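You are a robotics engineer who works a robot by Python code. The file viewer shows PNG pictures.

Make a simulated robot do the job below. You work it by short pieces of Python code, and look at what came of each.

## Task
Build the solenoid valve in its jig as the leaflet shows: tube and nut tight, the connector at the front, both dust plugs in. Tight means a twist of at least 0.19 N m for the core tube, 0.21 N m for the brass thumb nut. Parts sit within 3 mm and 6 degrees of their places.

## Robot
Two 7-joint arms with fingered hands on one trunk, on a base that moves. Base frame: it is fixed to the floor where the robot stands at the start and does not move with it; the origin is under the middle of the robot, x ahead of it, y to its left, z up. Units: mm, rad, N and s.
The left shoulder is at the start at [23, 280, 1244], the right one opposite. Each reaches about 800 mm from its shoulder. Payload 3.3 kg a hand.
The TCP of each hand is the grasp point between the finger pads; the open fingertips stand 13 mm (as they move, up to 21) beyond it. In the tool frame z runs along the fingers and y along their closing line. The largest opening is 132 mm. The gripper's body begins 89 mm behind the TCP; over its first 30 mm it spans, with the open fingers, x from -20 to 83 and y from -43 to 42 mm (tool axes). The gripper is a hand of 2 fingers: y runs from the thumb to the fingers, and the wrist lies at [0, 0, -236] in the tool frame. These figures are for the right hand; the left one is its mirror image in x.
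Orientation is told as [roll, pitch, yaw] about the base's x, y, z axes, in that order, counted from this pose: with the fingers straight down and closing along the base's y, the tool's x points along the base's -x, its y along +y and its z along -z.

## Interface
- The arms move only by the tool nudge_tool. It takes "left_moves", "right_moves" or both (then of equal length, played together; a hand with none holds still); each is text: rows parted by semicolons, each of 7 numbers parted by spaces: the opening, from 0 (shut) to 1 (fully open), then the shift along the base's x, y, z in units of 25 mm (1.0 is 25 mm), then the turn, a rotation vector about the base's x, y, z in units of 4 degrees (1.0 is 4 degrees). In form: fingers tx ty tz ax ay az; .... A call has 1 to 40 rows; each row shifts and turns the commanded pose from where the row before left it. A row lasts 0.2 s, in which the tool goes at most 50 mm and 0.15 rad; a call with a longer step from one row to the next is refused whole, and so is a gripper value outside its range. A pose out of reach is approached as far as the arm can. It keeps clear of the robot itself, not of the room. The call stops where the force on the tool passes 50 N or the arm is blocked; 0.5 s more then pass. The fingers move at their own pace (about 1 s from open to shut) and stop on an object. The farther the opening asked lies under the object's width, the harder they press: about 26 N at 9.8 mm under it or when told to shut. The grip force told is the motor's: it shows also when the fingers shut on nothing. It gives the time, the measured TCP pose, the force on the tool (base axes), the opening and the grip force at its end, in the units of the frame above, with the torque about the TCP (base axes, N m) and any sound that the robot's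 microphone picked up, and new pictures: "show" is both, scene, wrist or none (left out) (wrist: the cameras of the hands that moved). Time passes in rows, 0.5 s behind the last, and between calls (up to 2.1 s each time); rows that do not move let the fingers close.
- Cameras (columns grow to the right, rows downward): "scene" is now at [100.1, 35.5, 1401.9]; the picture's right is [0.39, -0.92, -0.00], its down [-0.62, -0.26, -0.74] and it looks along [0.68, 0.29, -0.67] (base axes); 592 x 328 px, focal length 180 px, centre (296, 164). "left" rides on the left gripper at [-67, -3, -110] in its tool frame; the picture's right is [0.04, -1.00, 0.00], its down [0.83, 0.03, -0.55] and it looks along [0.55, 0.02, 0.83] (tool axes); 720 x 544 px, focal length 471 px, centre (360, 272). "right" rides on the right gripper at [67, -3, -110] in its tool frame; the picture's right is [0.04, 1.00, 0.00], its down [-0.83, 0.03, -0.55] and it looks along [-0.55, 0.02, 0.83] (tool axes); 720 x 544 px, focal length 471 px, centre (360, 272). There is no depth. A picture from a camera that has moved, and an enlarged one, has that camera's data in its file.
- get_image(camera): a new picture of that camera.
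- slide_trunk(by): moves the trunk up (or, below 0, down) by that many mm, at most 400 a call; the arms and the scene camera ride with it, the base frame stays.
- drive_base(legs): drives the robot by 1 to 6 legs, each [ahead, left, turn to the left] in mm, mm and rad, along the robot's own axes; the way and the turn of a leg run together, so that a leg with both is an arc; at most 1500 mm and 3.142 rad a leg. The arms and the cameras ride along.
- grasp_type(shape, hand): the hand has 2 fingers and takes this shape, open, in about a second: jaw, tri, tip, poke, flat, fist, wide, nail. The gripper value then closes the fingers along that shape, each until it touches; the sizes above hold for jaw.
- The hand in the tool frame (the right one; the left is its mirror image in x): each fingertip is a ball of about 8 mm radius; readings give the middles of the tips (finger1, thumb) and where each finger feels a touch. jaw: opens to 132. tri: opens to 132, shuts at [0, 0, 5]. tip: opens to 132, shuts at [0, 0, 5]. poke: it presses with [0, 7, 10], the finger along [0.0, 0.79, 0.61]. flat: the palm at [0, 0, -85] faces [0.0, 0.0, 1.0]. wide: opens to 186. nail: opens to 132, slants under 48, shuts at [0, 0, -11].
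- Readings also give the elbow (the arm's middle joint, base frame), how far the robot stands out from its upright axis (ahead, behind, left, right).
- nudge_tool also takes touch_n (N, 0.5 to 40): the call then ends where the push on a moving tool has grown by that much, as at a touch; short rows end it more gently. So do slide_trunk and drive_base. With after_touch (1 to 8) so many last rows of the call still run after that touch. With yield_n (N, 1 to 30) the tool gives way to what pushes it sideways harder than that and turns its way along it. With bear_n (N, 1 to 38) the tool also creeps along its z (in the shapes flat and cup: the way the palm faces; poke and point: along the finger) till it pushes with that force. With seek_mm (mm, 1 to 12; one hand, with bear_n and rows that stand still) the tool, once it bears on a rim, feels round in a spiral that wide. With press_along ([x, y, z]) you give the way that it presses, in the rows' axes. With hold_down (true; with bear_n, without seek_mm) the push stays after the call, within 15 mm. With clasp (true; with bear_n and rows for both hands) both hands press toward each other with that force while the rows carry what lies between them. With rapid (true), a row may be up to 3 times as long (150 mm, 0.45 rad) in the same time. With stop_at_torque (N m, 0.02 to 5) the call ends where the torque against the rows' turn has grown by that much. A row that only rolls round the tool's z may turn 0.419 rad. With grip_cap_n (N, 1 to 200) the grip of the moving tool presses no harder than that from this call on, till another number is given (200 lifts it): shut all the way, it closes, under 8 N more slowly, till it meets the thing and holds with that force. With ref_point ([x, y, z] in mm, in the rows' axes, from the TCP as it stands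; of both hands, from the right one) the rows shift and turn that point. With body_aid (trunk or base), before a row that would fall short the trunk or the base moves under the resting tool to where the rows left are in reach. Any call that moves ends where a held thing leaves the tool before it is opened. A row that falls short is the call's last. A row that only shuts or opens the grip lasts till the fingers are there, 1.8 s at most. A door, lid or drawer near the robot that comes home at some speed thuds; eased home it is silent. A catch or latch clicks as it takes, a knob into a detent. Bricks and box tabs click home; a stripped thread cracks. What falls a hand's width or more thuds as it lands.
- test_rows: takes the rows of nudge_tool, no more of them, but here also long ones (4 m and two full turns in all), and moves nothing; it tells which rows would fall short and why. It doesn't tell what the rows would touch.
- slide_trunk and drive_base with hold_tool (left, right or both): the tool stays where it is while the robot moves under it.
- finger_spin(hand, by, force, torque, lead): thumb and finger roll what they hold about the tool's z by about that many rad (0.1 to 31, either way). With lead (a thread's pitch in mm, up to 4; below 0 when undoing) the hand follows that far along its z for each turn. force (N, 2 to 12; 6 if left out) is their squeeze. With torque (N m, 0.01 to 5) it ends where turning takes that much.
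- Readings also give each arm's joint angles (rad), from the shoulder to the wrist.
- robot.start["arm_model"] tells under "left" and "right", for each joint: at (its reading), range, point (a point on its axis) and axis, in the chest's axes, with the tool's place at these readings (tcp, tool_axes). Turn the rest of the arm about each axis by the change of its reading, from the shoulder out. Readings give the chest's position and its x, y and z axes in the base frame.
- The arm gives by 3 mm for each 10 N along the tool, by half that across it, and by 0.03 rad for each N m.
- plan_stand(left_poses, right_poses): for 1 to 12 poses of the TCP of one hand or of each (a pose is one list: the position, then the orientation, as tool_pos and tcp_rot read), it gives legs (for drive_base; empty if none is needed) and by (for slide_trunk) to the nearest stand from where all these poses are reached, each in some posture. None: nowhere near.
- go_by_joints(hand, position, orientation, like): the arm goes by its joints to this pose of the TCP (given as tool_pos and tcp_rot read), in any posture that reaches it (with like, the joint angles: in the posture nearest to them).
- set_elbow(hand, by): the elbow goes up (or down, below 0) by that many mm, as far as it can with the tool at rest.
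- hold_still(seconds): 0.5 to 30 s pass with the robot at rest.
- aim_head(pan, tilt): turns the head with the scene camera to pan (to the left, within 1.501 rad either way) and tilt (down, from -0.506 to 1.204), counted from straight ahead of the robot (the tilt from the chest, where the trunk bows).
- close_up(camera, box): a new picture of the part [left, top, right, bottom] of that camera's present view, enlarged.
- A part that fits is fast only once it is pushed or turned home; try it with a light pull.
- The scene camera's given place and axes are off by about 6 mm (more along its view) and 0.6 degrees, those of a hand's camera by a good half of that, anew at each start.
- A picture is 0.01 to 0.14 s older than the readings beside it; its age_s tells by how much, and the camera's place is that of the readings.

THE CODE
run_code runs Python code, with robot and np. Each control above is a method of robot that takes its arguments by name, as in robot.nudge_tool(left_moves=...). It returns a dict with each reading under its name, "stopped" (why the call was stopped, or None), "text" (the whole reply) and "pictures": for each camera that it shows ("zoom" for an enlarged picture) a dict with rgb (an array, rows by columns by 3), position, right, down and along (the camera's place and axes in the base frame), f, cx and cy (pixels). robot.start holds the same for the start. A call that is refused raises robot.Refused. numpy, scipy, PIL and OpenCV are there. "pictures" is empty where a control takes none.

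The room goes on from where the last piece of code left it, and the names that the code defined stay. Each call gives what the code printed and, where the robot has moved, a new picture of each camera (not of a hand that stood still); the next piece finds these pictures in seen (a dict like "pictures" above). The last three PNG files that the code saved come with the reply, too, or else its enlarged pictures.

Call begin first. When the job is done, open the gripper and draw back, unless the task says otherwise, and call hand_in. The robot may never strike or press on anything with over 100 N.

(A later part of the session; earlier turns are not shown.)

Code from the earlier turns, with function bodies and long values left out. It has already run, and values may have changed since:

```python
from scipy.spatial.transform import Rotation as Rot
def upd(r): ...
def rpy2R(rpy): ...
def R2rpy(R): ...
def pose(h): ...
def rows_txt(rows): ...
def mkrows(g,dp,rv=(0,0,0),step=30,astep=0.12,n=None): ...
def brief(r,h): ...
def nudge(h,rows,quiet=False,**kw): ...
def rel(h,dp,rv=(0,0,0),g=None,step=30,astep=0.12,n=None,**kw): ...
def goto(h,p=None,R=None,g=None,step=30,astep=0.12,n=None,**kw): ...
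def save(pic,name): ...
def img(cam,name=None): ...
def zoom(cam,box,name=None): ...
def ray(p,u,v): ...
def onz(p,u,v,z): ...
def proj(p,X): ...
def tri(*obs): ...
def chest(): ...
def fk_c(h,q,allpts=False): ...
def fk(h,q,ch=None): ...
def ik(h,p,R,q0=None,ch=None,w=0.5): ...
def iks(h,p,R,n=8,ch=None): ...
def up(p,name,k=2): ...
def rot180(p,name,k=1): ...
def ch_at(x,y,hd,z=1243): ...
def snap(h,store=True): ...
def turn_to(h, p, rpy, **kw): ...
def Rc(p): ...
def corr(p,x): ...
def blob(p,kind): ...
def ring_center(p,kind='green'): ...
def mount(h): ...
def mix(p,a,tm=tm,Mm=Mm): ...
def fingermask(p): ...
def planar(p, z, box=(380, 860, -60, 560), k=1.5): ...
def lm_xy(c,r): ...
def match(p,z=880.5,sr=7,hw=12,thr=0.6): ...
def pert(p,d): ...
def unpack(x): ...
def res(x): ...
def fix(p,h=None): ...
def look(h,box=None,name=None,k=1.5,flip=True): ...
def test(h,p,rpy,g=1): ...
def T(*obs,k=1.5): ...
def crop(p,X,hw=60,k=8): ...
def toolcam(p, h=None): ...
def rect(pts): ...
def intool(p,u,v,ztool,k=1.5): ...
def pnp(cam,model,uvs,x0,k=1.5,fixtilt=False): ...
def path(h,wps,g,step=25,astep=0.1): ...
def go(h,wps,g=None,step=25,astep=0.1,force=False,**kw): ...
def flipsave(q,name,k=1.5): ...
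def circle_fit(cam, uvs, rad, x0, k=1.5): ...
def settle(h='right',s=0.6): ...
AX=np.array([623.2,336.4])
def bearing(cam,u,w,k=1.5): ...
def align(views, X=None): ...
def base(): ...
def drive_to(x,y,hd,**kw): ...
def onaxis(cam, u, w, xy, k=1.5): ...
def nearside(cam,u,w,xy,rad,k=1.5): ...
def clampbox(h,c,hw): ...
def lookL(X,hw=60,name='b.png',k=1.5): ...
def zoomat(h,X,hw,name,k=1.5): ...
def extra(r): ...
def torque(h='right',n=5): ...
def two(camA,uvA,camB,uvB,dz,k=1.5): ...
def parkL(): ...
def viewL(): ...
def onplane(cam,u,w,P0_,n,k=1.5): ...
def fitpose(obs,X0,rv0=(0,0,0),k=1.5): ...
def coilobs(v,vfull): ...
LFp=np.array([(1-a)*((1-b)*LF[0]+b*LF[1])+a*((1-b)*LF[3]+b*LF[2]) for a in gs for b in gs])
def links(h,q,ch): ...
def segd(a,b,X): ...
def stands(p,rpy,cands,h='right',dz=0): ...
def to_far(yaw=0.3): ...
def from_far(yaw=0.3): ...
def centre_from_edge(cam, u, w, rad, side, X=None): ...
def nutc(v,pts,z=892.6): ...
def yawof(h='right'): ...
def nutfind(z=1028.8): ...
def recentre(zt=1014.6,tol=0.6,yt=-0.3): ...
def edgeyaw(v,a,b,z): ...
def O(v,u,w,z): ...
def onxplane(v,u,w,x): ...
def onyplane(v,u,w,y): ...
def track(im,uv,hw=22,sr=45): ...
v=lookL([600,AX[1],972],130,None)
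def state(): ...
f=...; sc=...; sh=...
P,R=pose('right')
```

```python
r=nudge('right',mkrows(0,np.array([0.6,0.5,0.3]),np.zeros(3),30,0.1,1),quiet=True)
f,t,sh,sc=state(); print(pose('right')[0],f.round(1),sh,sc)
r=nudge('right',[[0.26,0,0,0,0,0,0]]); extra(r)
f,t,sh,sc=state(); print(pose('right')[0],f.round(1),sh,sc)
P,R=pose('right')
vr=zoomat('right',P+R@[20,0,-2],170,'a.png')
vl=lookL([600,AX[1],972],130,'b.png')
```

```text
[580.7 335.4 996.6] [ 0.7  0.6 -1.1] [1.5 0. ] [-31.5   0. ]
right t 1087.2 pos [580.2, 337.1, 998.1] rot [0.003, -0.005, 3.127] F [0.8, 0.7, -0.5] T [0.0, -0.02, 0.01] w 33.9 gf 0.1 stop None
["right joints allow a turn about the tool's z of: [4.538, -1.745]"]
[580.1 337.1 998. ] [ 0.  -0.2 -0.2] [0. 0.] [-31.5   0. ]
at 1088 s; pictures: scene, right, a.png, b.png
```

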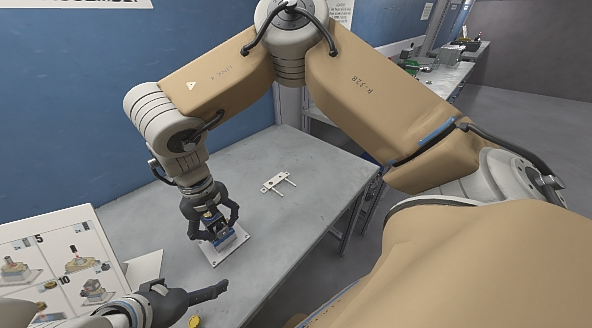

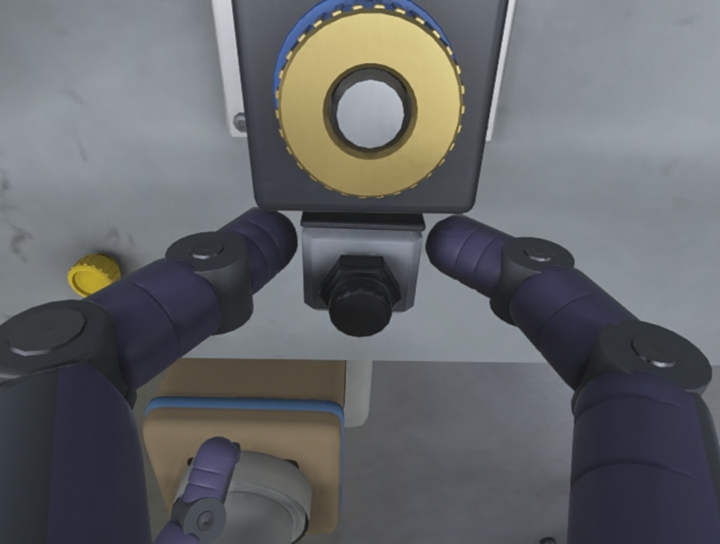

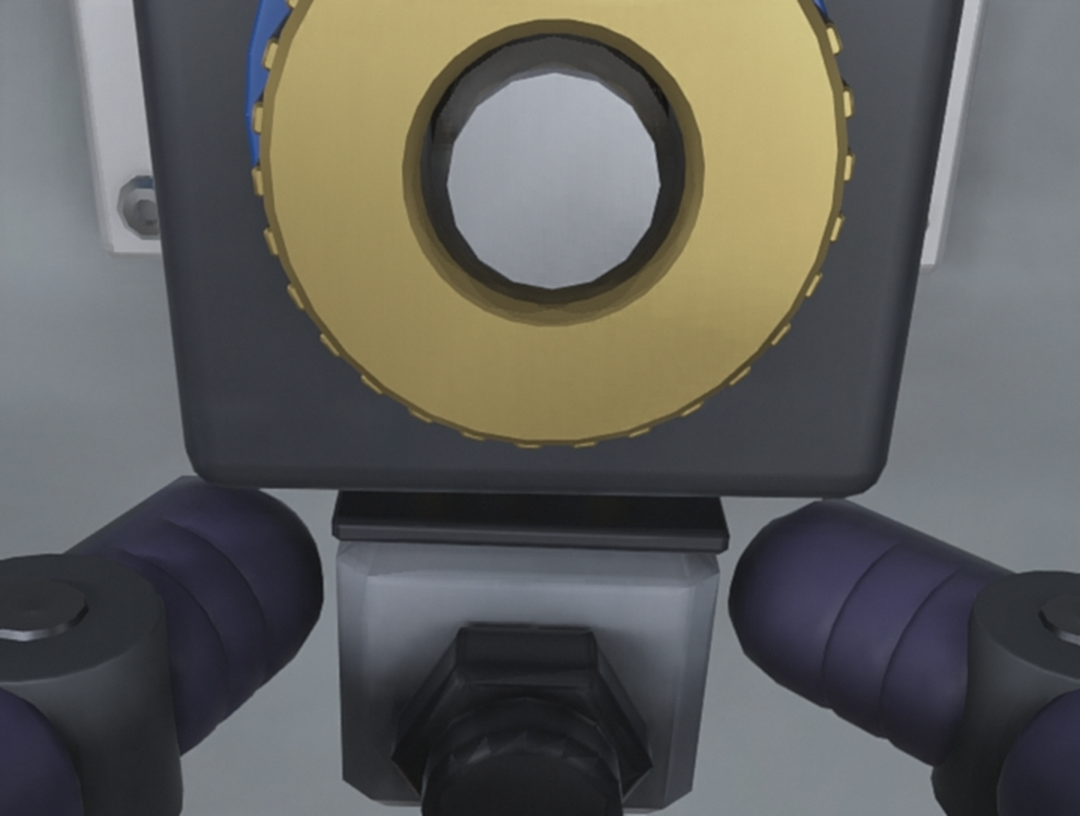

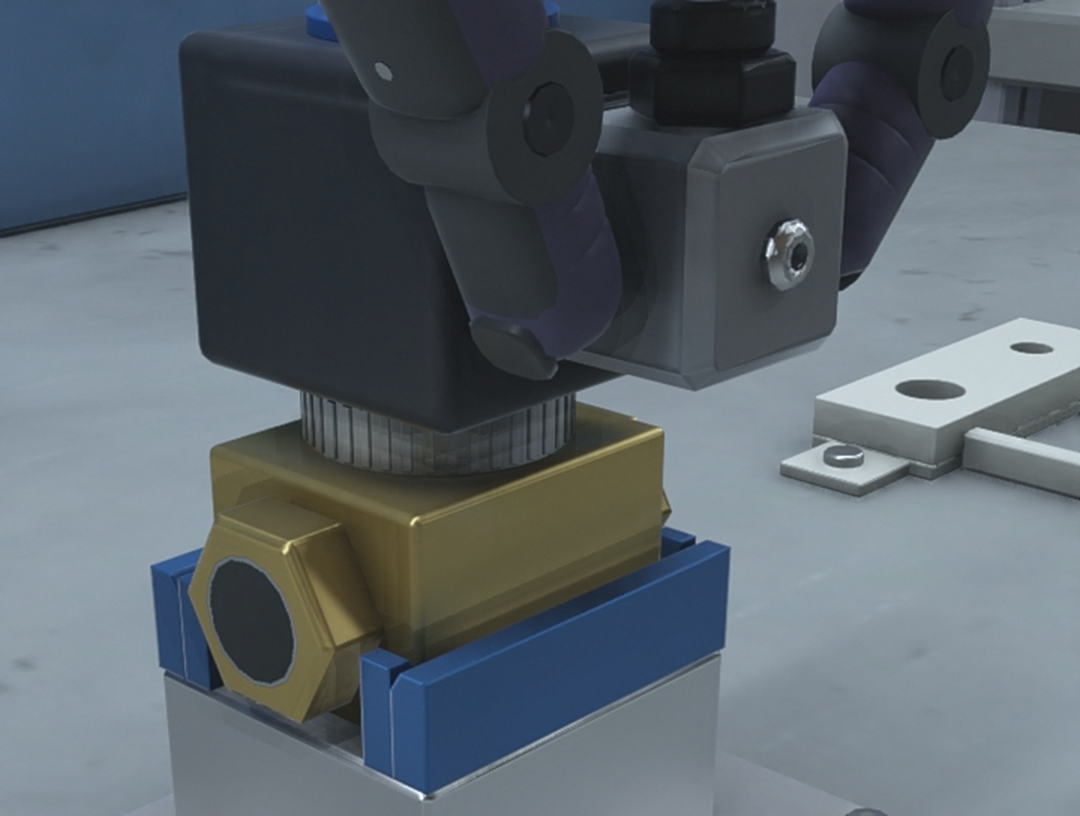

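```python
r=nudge('right',[[0.36,0,0,0,0,0,0]])
r=rel('right',[-2,0,55],step=8)
r=go('right',[([606.5,337,1056],[0,0,np.pi/2])],g=0.8,step=12,astep=0.1); settle()
r=go('right',[([606.5,337,1030],[0,0,np.pi/2])],step=8,touch_n=3); settle()
P,R=pose('right'); print(P)
vr=zoomat('right',[605,330,1000],170,'a.png')
vl=lookL([600,AX[1],992],130,'b.png')
```

```text
right t 1088.8 pos [580.1, 337.1, 998.0] rot [0.003, -0.005, 3.127] F [1.3, 0.9, 0.3] T [-0.01, 0.0, 0.0] w 47.5 gf 0.0 stop None
right t 1090.7 pos [578.8, 337.9, 1053.3] rot [0.003, -0.005, 3.129] F [-0.5, -0.4, 0.5] T [-0.02, -0.01, 0.0] w 47.9 gf 0.1 stop None
right t 1094.2 pos [606.6, 335.9, 1057.4] rot [0.007, 0.001, 1.57] F [-0.5, -0.7, 0.5] T [0.0, -0.02, 0.0] w 103.8 gf 0.0 stop None
right t 1096.2 pos [606.8, 337.1, 1029.3] rot [-0.003, 0.004, 1.573] F [0.4, -0.4, 0.3] T [0.0, 0.0, -0.01] w 103.8 gf 0.0 stop None
[ 606.6  337.2 1029.5]
at 1097 s; pictures: scene, right, a.png, b.png
```

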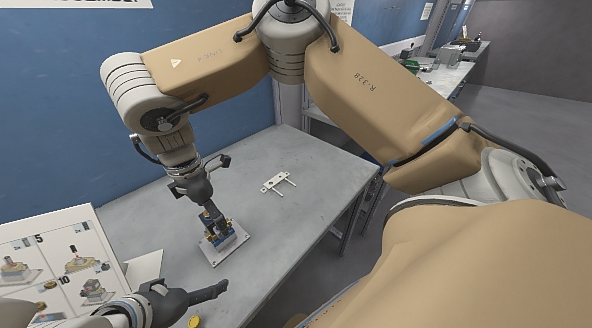

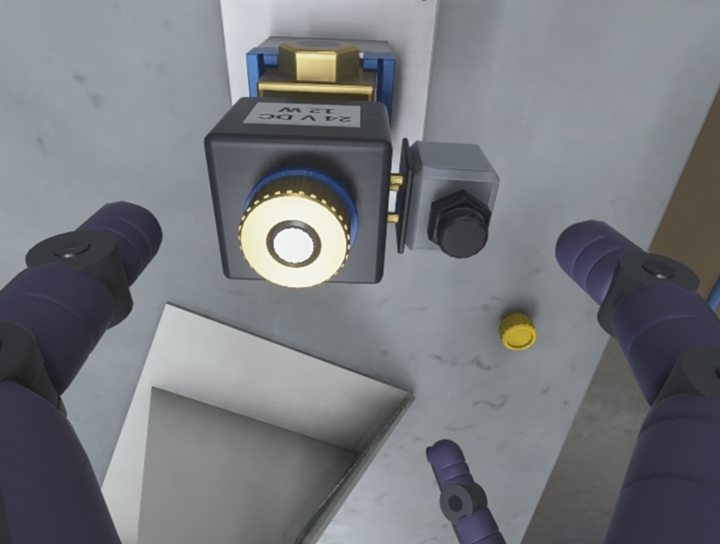

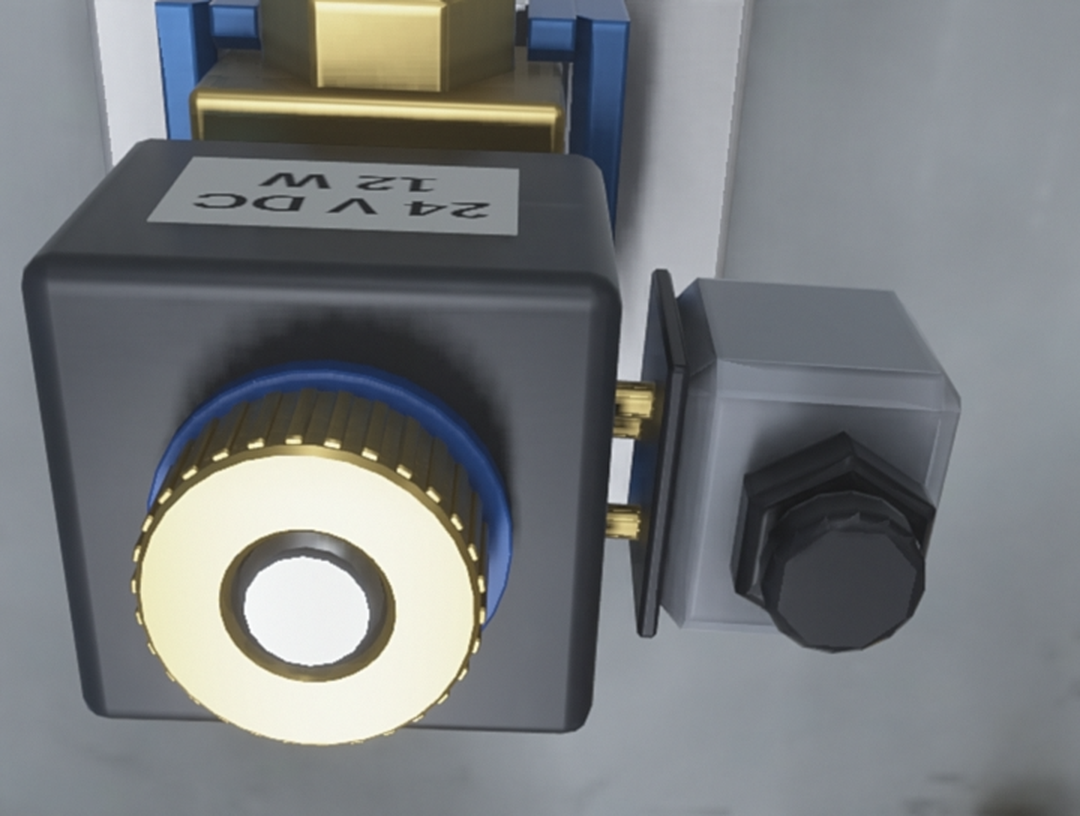

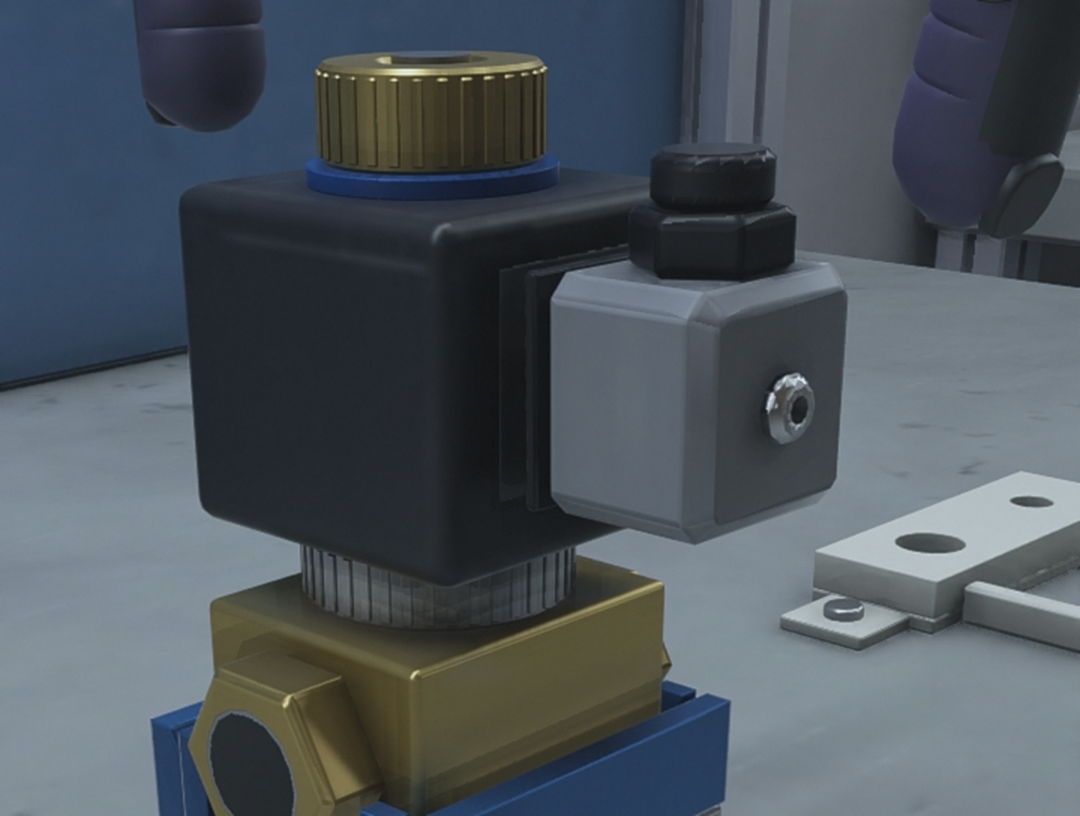

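```python
a=O(vr,24,285,1011); b=O(vr,960,403,1003); c1=O(vr,621,300,1011); g1=O(vr,670,368,1006); g2=O(vr,640,635,1006)
print(a,b,c1,g1,g2)
cx=(a[0]+b[0])/2; cy=(g1[1]+g2[1])/2; print(cx,cy)
r=go('right',[([cx+0.3,cy,996.6],[0,0,np.pi/2])],g=0.78,step=6,touch_n=2); settle()
P,R=pose('right'); print(P)
vr=look('right',name='a.png')
vl=lookL([600,AX[1],992],150,'b.png')
```

```text
[ 649.874  316.347 1011.   ] [ 565.906  326.107 1003.   ] [ 599.189  315.153 1011.   ] [ 593.821  322.883 1006.   ] [ 593.947  351.219 1006.   ]
607.8899396488526 337.0509006521845
right t 1098.6 pos [607.4, 335.9, 997.1] rot [-0.003, 0.004, 1.573] F [0.2, 0.8, -1.1] T [0.0, -0.01, 0.03] w 104.2 gf 0.0 stop None
[607.5 335.9 997.4]
at 1099 s; pictures: scene, right, a.png, b.png
```

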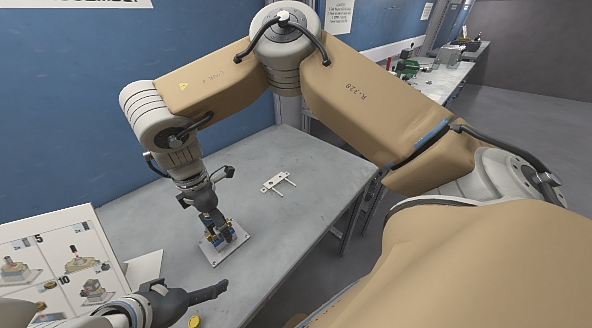

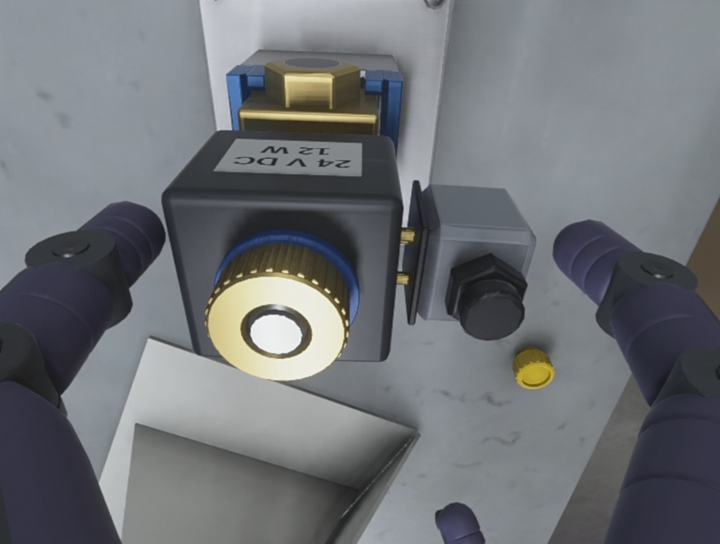

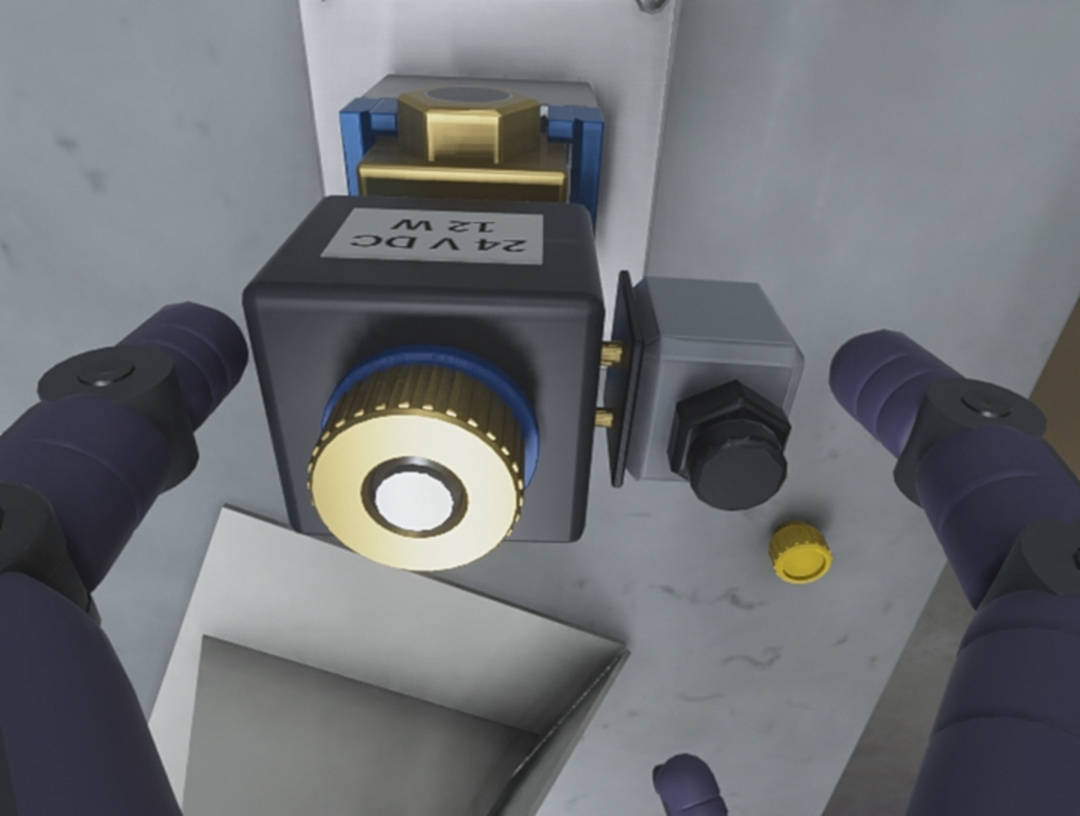

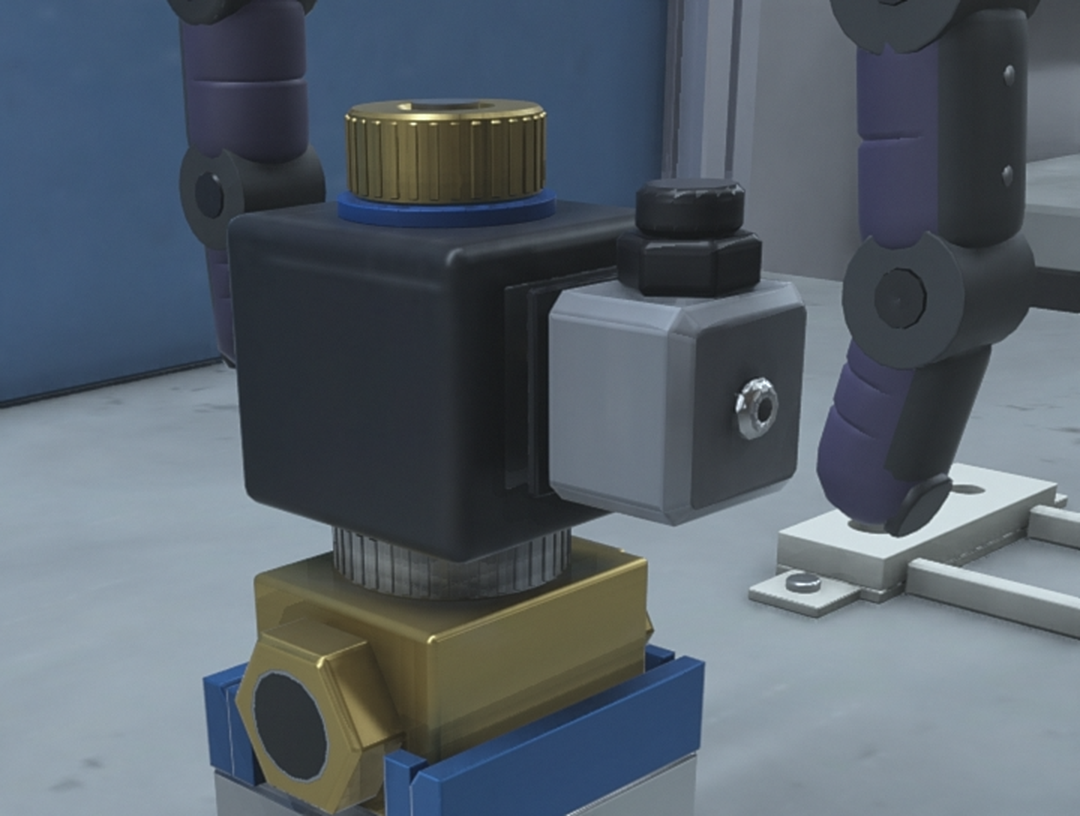

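```python
r=rel('right',[0.5,1.0,-0.3],n=2); settle(); print(pose('right')[0])
r=nudge('right',[[0.68,0,0,0,0,0,0]],grip_cap_n=5); 
r=nudge('right',[[0.0,0,0,0,0,0,0]],grip_cap_n=5); extra(r)
def st2():
    r=upd(robot.hold_still(seconds=1.0)); v=lookL([600,AX[1],972],130,None)
    return np.array(r['right_mean force']),r['right_gripper_width'],r['right_gripper_force'],track(v['rgb'],(415,521)),r.get('right_touch')
print(st2())
for cap in [8,11]:
    r=nudge('right',[[0.0,0,0,0,0,0,0]]*3,grip_cap_n=cap,quiet=True); extra(r)
    s=st2(); print(cap,s)
    if abs(s[0][0])>2.5: break
vr=zoomat('right',[600,335,1000],170,'a.png')
vl=lookL([600,AX[1],972],130,'b.png')
```

```text
right t 1099.7 pos [609.1, 336.3, 995.4] rot [-0.003, 0.002, 1.573] F [-0.2, -0.3, 0.5] T [-0.01, 0.02, 0.0] w 104.2 gf 0.1 stop None
[608.9 336.4 995.3]
right t 1101.7 pos [609.0, 336.4, 995.4] rot [-0.003, 0.002, 1.573] F [0.2, -0.1, -0.3] T [0.01, -0.04, 0.01] w 88.6 gf 0.1 stop None
right t 1106.8 pos [609.0, 337.0, 995.8] rot [-0.004, 0.002, 1.573] F [-1.8, 0.5, -0.6] T [0.03, -0.03, -0.02] w 77.2 gf 4.8 stop None
["right joints allow a turn about the tool's z of: [3.142, -3.142]"]
(array([-1.44, -0.68, -0.49]), 77.3, 5.4, array([0., 0.]), [[1.3, 40.1, 5.1], [0.2, -41.0, 4.7]])
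["right joints allow a turn about the tool's z of: [3.142, -3.142]"]
8 (array([-1.21, -0.4 , -0.33]), 75.9, 9.0, array([0., 0.]), [[0.2, 39.6, 4.3], [0.1, -40.8, 5.2]])
["right joints allow a turn about the tool's z of: [3.142, -3.142]", 'heard: snap']
11 (array([ 1.21, -0.86, -0.71]), 72.0, 10.7, array([0., 0.]), [[-0.3, 36.0, 4.2], [0.0, -40.7, 4.6]])
at 1117 s; pictures: scene, right, a.png, b.png
```

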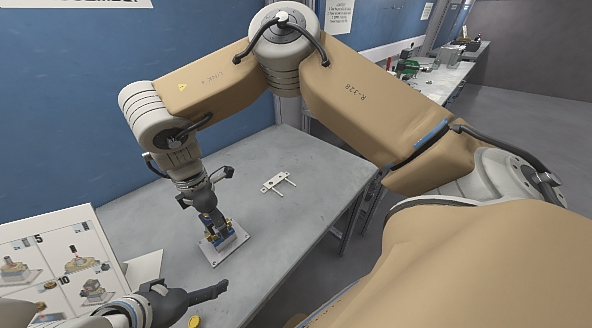

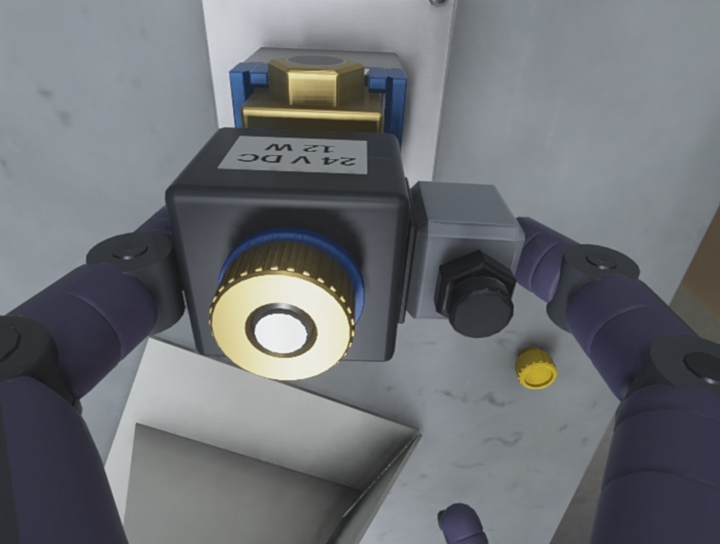

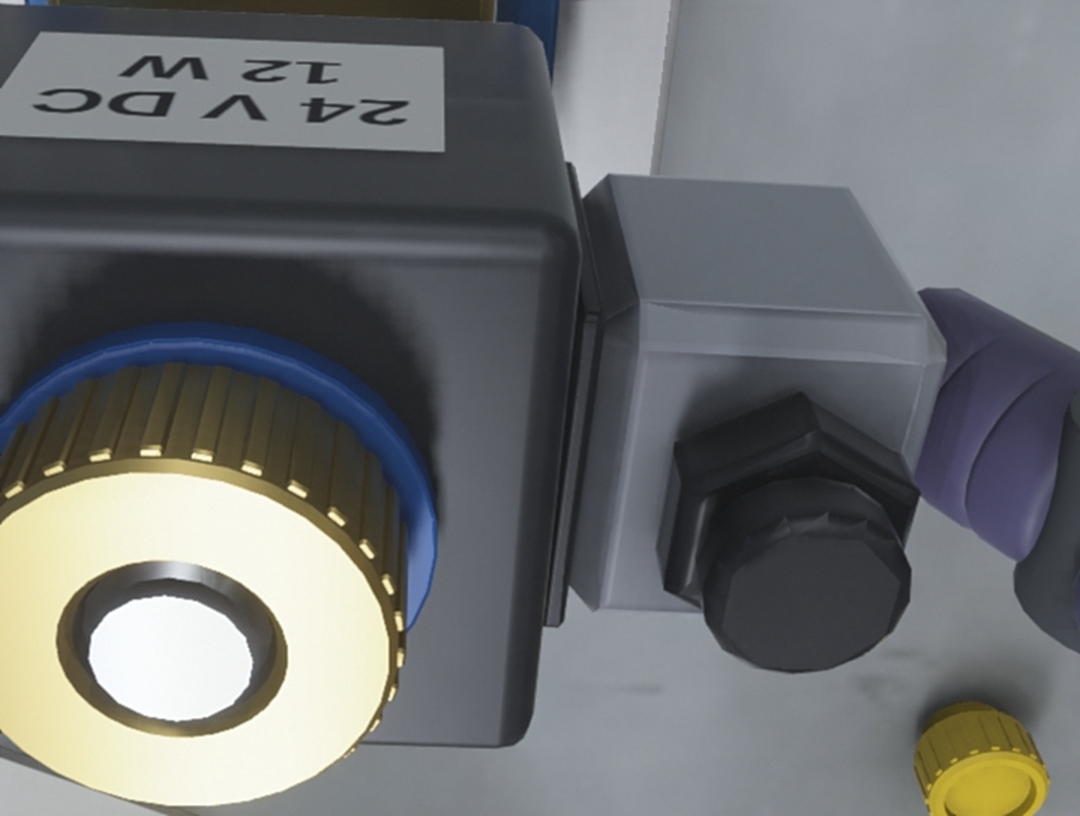

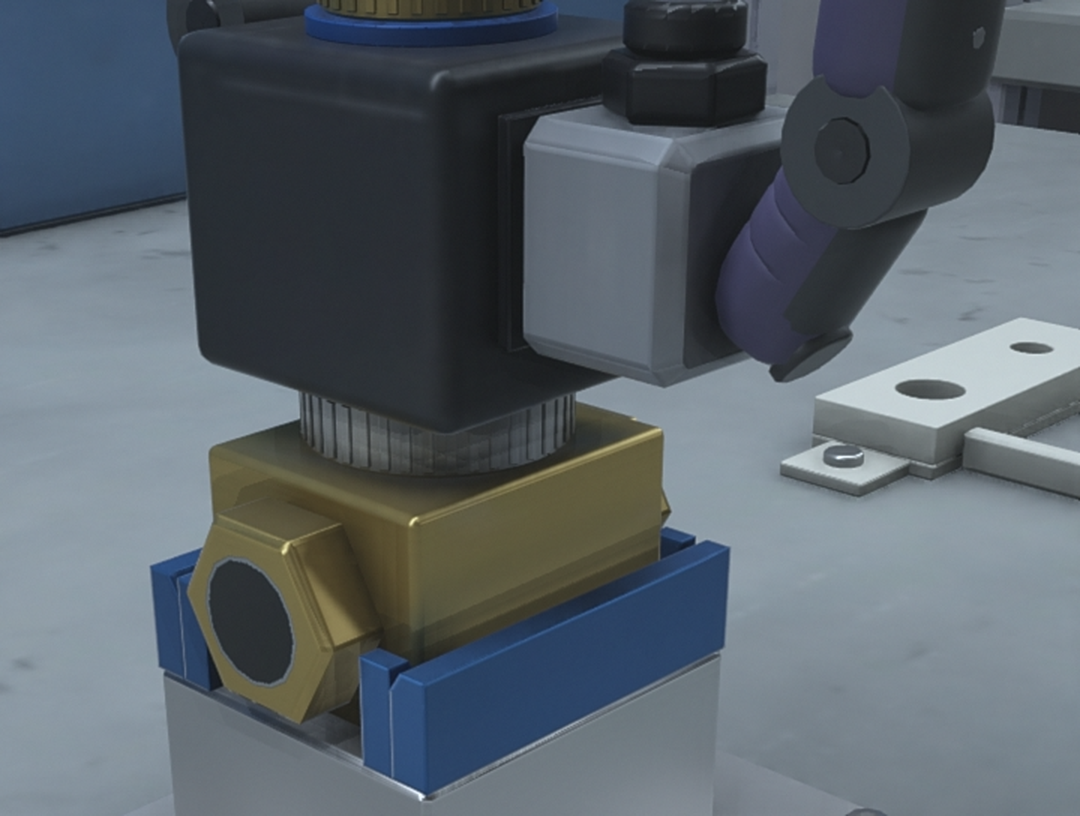

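```python
r=nudge('right',mkrows(0,np.array([0.8,0,0]),np.zeros(3),30,0.1,2),grip_cap_n=16,quiet=True); extra(r); print(st2())
r=nudge('right',[[0.75,0,0,0,0,0,0]]); 
r=rel('right',[0,0,60],step=10); settle()
vr=zoomat('right',[605,330,985],130,'a.png')
vl=lookL([600,AX[1],972],130,'b.png')
```

```text
["right joints allow a turn about the tool's z of: [3.142, -3.142]"]
(array([-0.2 , -0.22, -2.33]), 70.5, 16.5, array([-1.5,  0. ]), [[-0.1, 37.1, 4.8], [0.5, -39.4, 4.8]])
right t 1122.9 pos [609.3, 337.1, 996.2] rot [-0.003, 0.001, 1.566] F [-0.3, 0.8, -0.3] T [0.02, -0.01, -0.02] w 98.6 gf 0.0 stop None
right t 1124.4 pos [609.3, 338.3, 1055.6] rot [-0.003, 0.001, 1.566] F [-0.4, 0.4, -0.1] T [-0.01, 0.02, 0.0] w 98.8 gf 0.0 stop None
at 1125 s; pictures: scene, right, a.png, b.png
```

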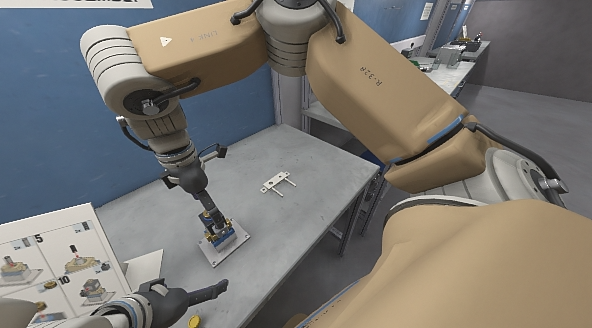

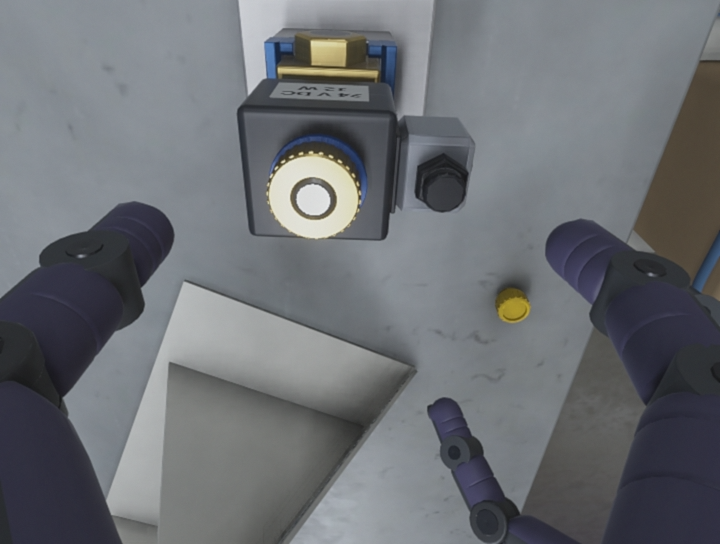

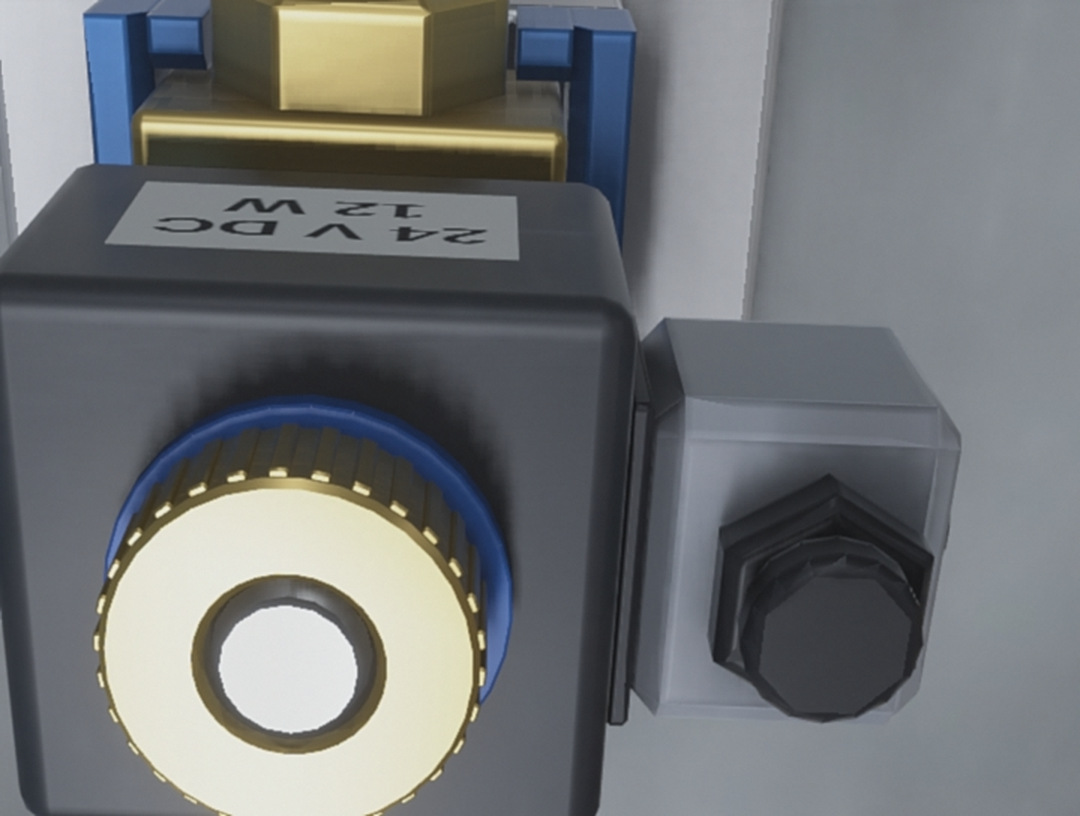

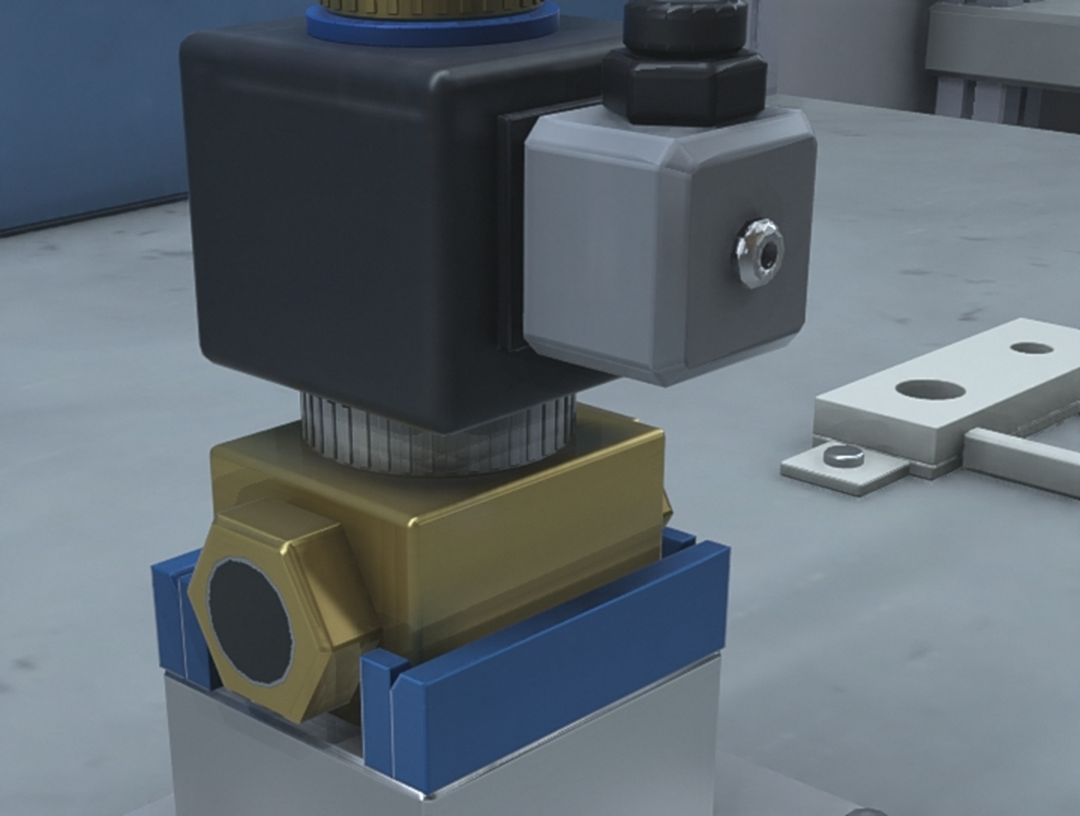

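```python
r=settle(); qR=np.array(r['right_joint angles']); qL=np.array(r['left_joint angles'])
ch=ch_at(*base(),1246)
def R2rpy(Rm):
    return Rot.from_matrix(Rm@rpy2R([0,0,0]).T).as_euler('xyz')
def tryik(h,p,Rm,st=None,q0=None):
    c=ch if st is None else ch_at(*st,1246)
    q,e,mg=ik(h,np.array(p,float),Rm,(qR if h=='right' else qL) if q0 is None else q0,c); l=links(h,q,c)
    print(h,p,R2rpy(Rm).round(2),'q',q.round(2),'err',round(e,1),'mg',round(mg,2),'leaf',[int(segd(l[i],l[i+1],LFp)) for i in range(3)],'elbow',l[1].round(),'wrist',l[2].round())
    return q
Ry=lambda a: Rot.from_euler('y',a).as_matrix()
print('-y port')
for ph in [0,-0.4,-0.8]:
    tryik('right',[624,290,945],Ry(ph)@rpy2R([0,-0.785,np.pi/2]))
print('+y port')
for ph in [0,-0.4,-0.8]:
    tryik('right',[624,385,945],Ry(ph)@rpy2R([0,-0.785,-np.pi/2]))
    tryik('left',[624,385,945],Ry(ph)@rpy2R([0,0.785,np.pi/2]))
```

```text
-y port
right [624, 290, 945] [ 0.   -0.78  1.57] q [ 1.4   0.77 -1.59  1.56 -0.86  0.42 -0.72] err 0.0 mg 0.61 leaf [560, 371, 232] elbow [ 444.  -27. 1204.] wrist [ 624.  123. 1112.]
right [624, 290, 945] [-0.54 -0.71  1.94] q [ 1.12  0.94 -1.33  1.89 -0.71  0.03 -0.97] err 0.0 mg 0.63 leaf [579, 389, 232] elbow [ 394.  -64. 1165.] wrist [ 559.  123. 1099.]
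right [624, 290, 945] [-0.97 -0.51  2.19] q [ 0.82  1.04 -1.26  2.05 -0.31 -0.19 -1.43] err 0.0 mg 0.46 leaf [581, 408, 232] elbow [ 346.  -81. 1134.] wrist [ 504.  123. 1061.]
+y port
right [624, 385, 945] [-0.   -0.78 -1.57] q [ 1.87 -0.4  -2.21  1.22 -1.47  0.38  2.98] err 121.8 mg 0.0 leaf [332, 134, 133] elbow [ 479.  289. 1302.] wrist [ 574.  422. 1157.]
left [624, 385, 945] [-0.    0.79  1.57] q [ 1.44  0.29 -1.69  1.46 -0.66  0.18 -0.36] err 0.0 mg 0.69 leaf [273, 66, 26] elbow [ 518.  770. 1202.] wrist [ 624.  552. 1112.]
right [624, 385, 945] [ 0.54 -0.71 -1.94] q [ 1.87 -0.4  -2.18  1.37 -1.47  0.13 -2.95] err 113.7 mg 0.0 leaf [333, 153, 142] elbow [ 478.  289. 1304.] wrist [ 545.  426. 1146.]
left [624, 385, 945] [-0.54  0.71  1.2 ] q [ 1.51  0.35 -1.92  1.78 -0.34 -0.28 -0.49] err 0.0 mg 0.64 leaf [288, 112, 57] elbow [ 516.  788. 1217.] wrist [ 559.  552. 1099.]
right [624, 385, 945] [ 0.97 -0.51 -2.19] q [ 1.86 -0.4  -2.22  1.5  -1.47 -0.1  -2.61] err 133.0 mg 0.0 leaf [331, 170, 152] elbow [ 479.  289. 1302.] wrist [ 524.  414. 1128.]
left [624, 385, 945] [-0.97  0.51  0.95] q [ 1.3   0.4  -1.93  1.92  0.01 -0.67 -1.1 ] err 0.0 mg 0.6 leaf [279, 138, 74] elbow [ 500.  804. 1160.] wrist [ 504.  552. 1061.]
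at 1126 s; pictures: scene
```

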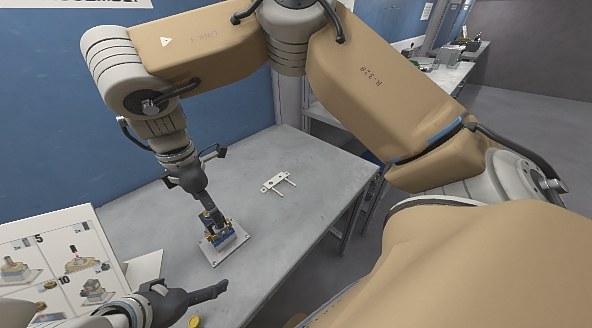

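```python
vlport=vl
r=parkL()
r=go('right',[([560,360,1075],[0,0,0.3]),([540,400,1060],[0,0,-0.7])],g=0.9,step=18,astep=0.12)
r=go('right',[([545,410,1000],[0,-0.25,-0.8])],step=12); settle()
P,R=pose('right'); print(P)
vp1=zoomat('right',[624,373,942],70,'a.png')
v=look('right',name='b.png'); print(proj(v,[493,492,890])*1.5)
```

```text
left t 1129.4 pos [500.0, 702.1, 1159.4] rot [0.002, 0.002, 3.094] F [0.1, -0.3, 0.6] T [0.01, 0.03, -0.01] w 104.8 gf 0.0 stop None
right t 1134.6 pos [539.6, 397.1, 1057.5] rot [-0.002, -0.003, -0.698] F [-0.1, 0.2, -0.2] T [0.02, -0.02, 0.02] w 118.7 gf 0.0 stop None
NOT MOVED: right hand would fall short: row 4 (row 4: the arm would meet the robot's body; short by 5.0 mm and 0.017 rad; the last pose is in reach with the trunk moved by -200.0 mm; with body_aid the robot looks for a place from which the rows are in reach)
right fingertips at the last pose, as now bent (base frame): [[595.0, 456.0, 996.0], [498.0, 362.0, 996.0]]
[ 539.7  397.1 1057.5]
[ 702.91  -185.545]
at 1135 s; pictures: scene, right, left, a.png, b.png
```

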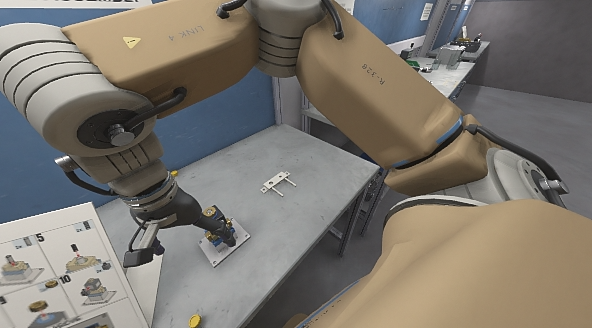

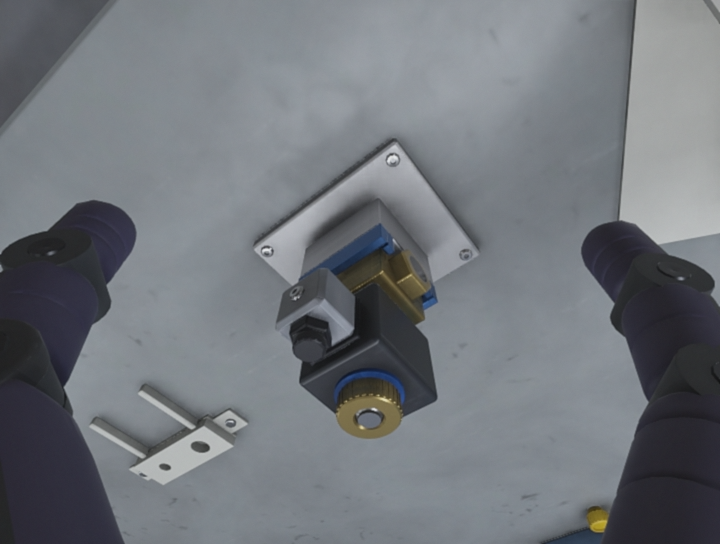

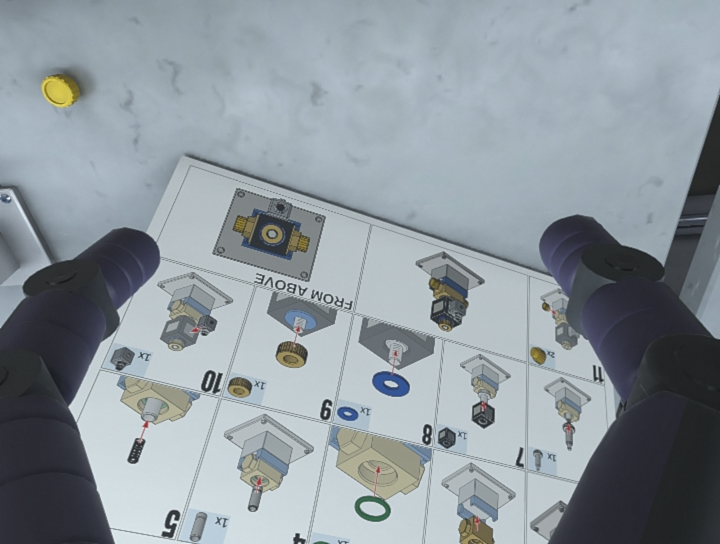

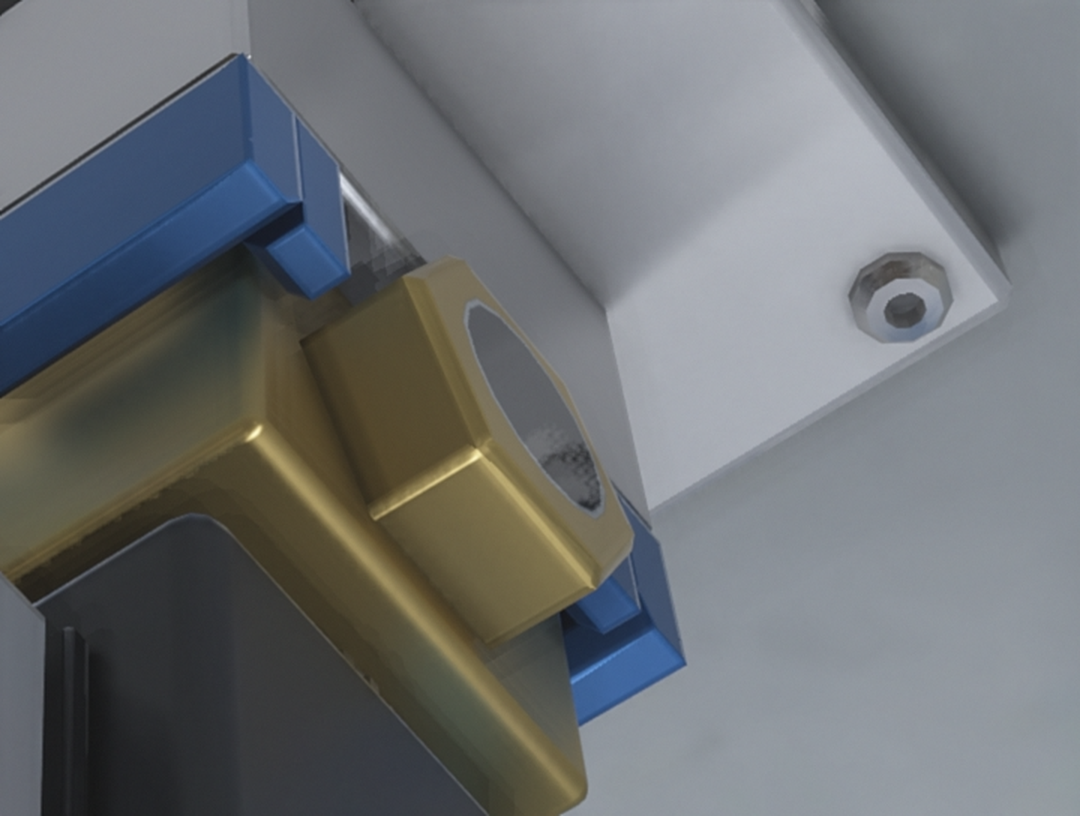

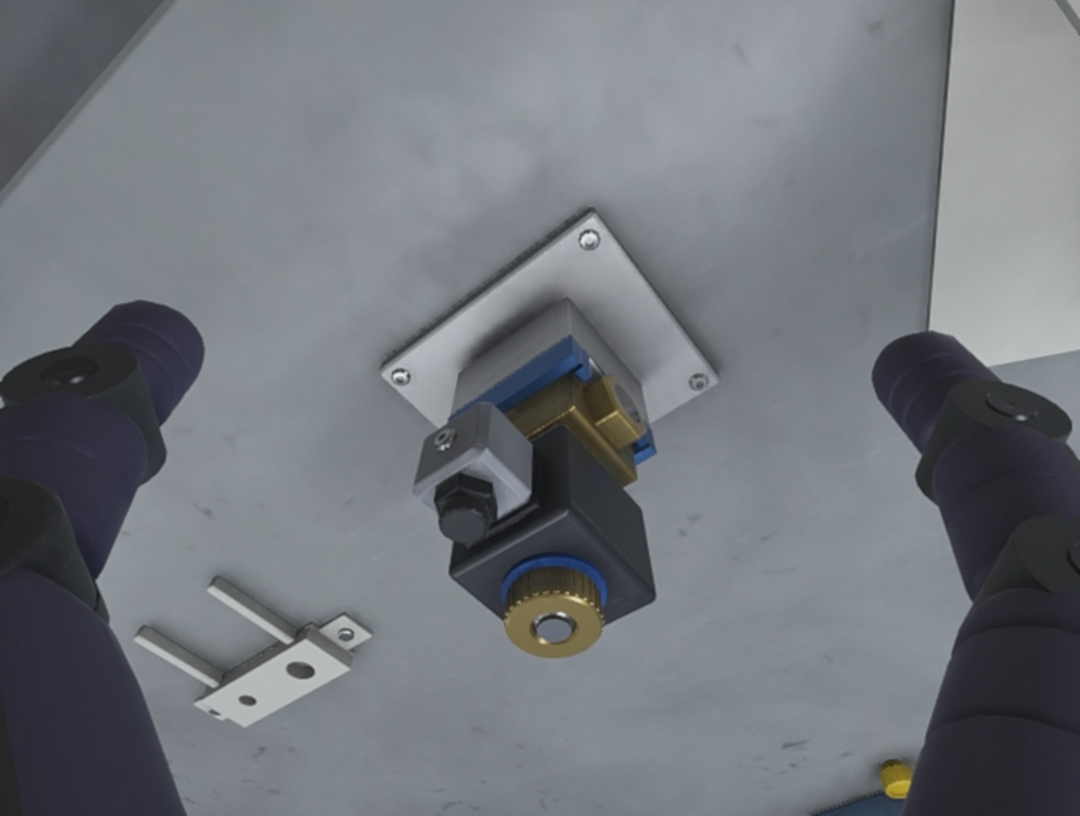

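```python
r=go('right',[([590,400,1050],[0,0,-1.3]),([600,402,1005],[0,0,-1.3])],step=12); settle()
P,R=pose('right'); print(P)
vp2=zoomat('right',[624,373,942],70,'a.png')
r=go('right',[([590,400,1060],[0,0,-1.3]),([530,380,1075],[0,0,0]),([520,390,1075],[0,0,1.7]),([510,410,960],[0,0,1.7])],step=14,astep=0.14); settle()
P,R=pose('right'); print(P)
vq1=zoomat('right',[493,492,890],60,'b.png')
```

```text
right t 1137.7 pos [601.8, 401.9, 1006.8] rot [-0.001, 0.004, -1.298] F [-0.2, 1.0, 0.1] T [-0.02, 0.03, 0.0] w 118.7 gf 0.1 stop None
[ 601.5  402.  1006.6]
right t 1145.9 pos [507.3, 408.5, 959.9] rot [0.006, 0.002, 1.697] F [0.0, 0.1, 0.1] T [-0.03, -0.03, 0.01] w 118.7 gf 0.1 stop None
[507.4 408.5 960. ]
at 1146 s; pictures: scene, right, a.png, b.png
```

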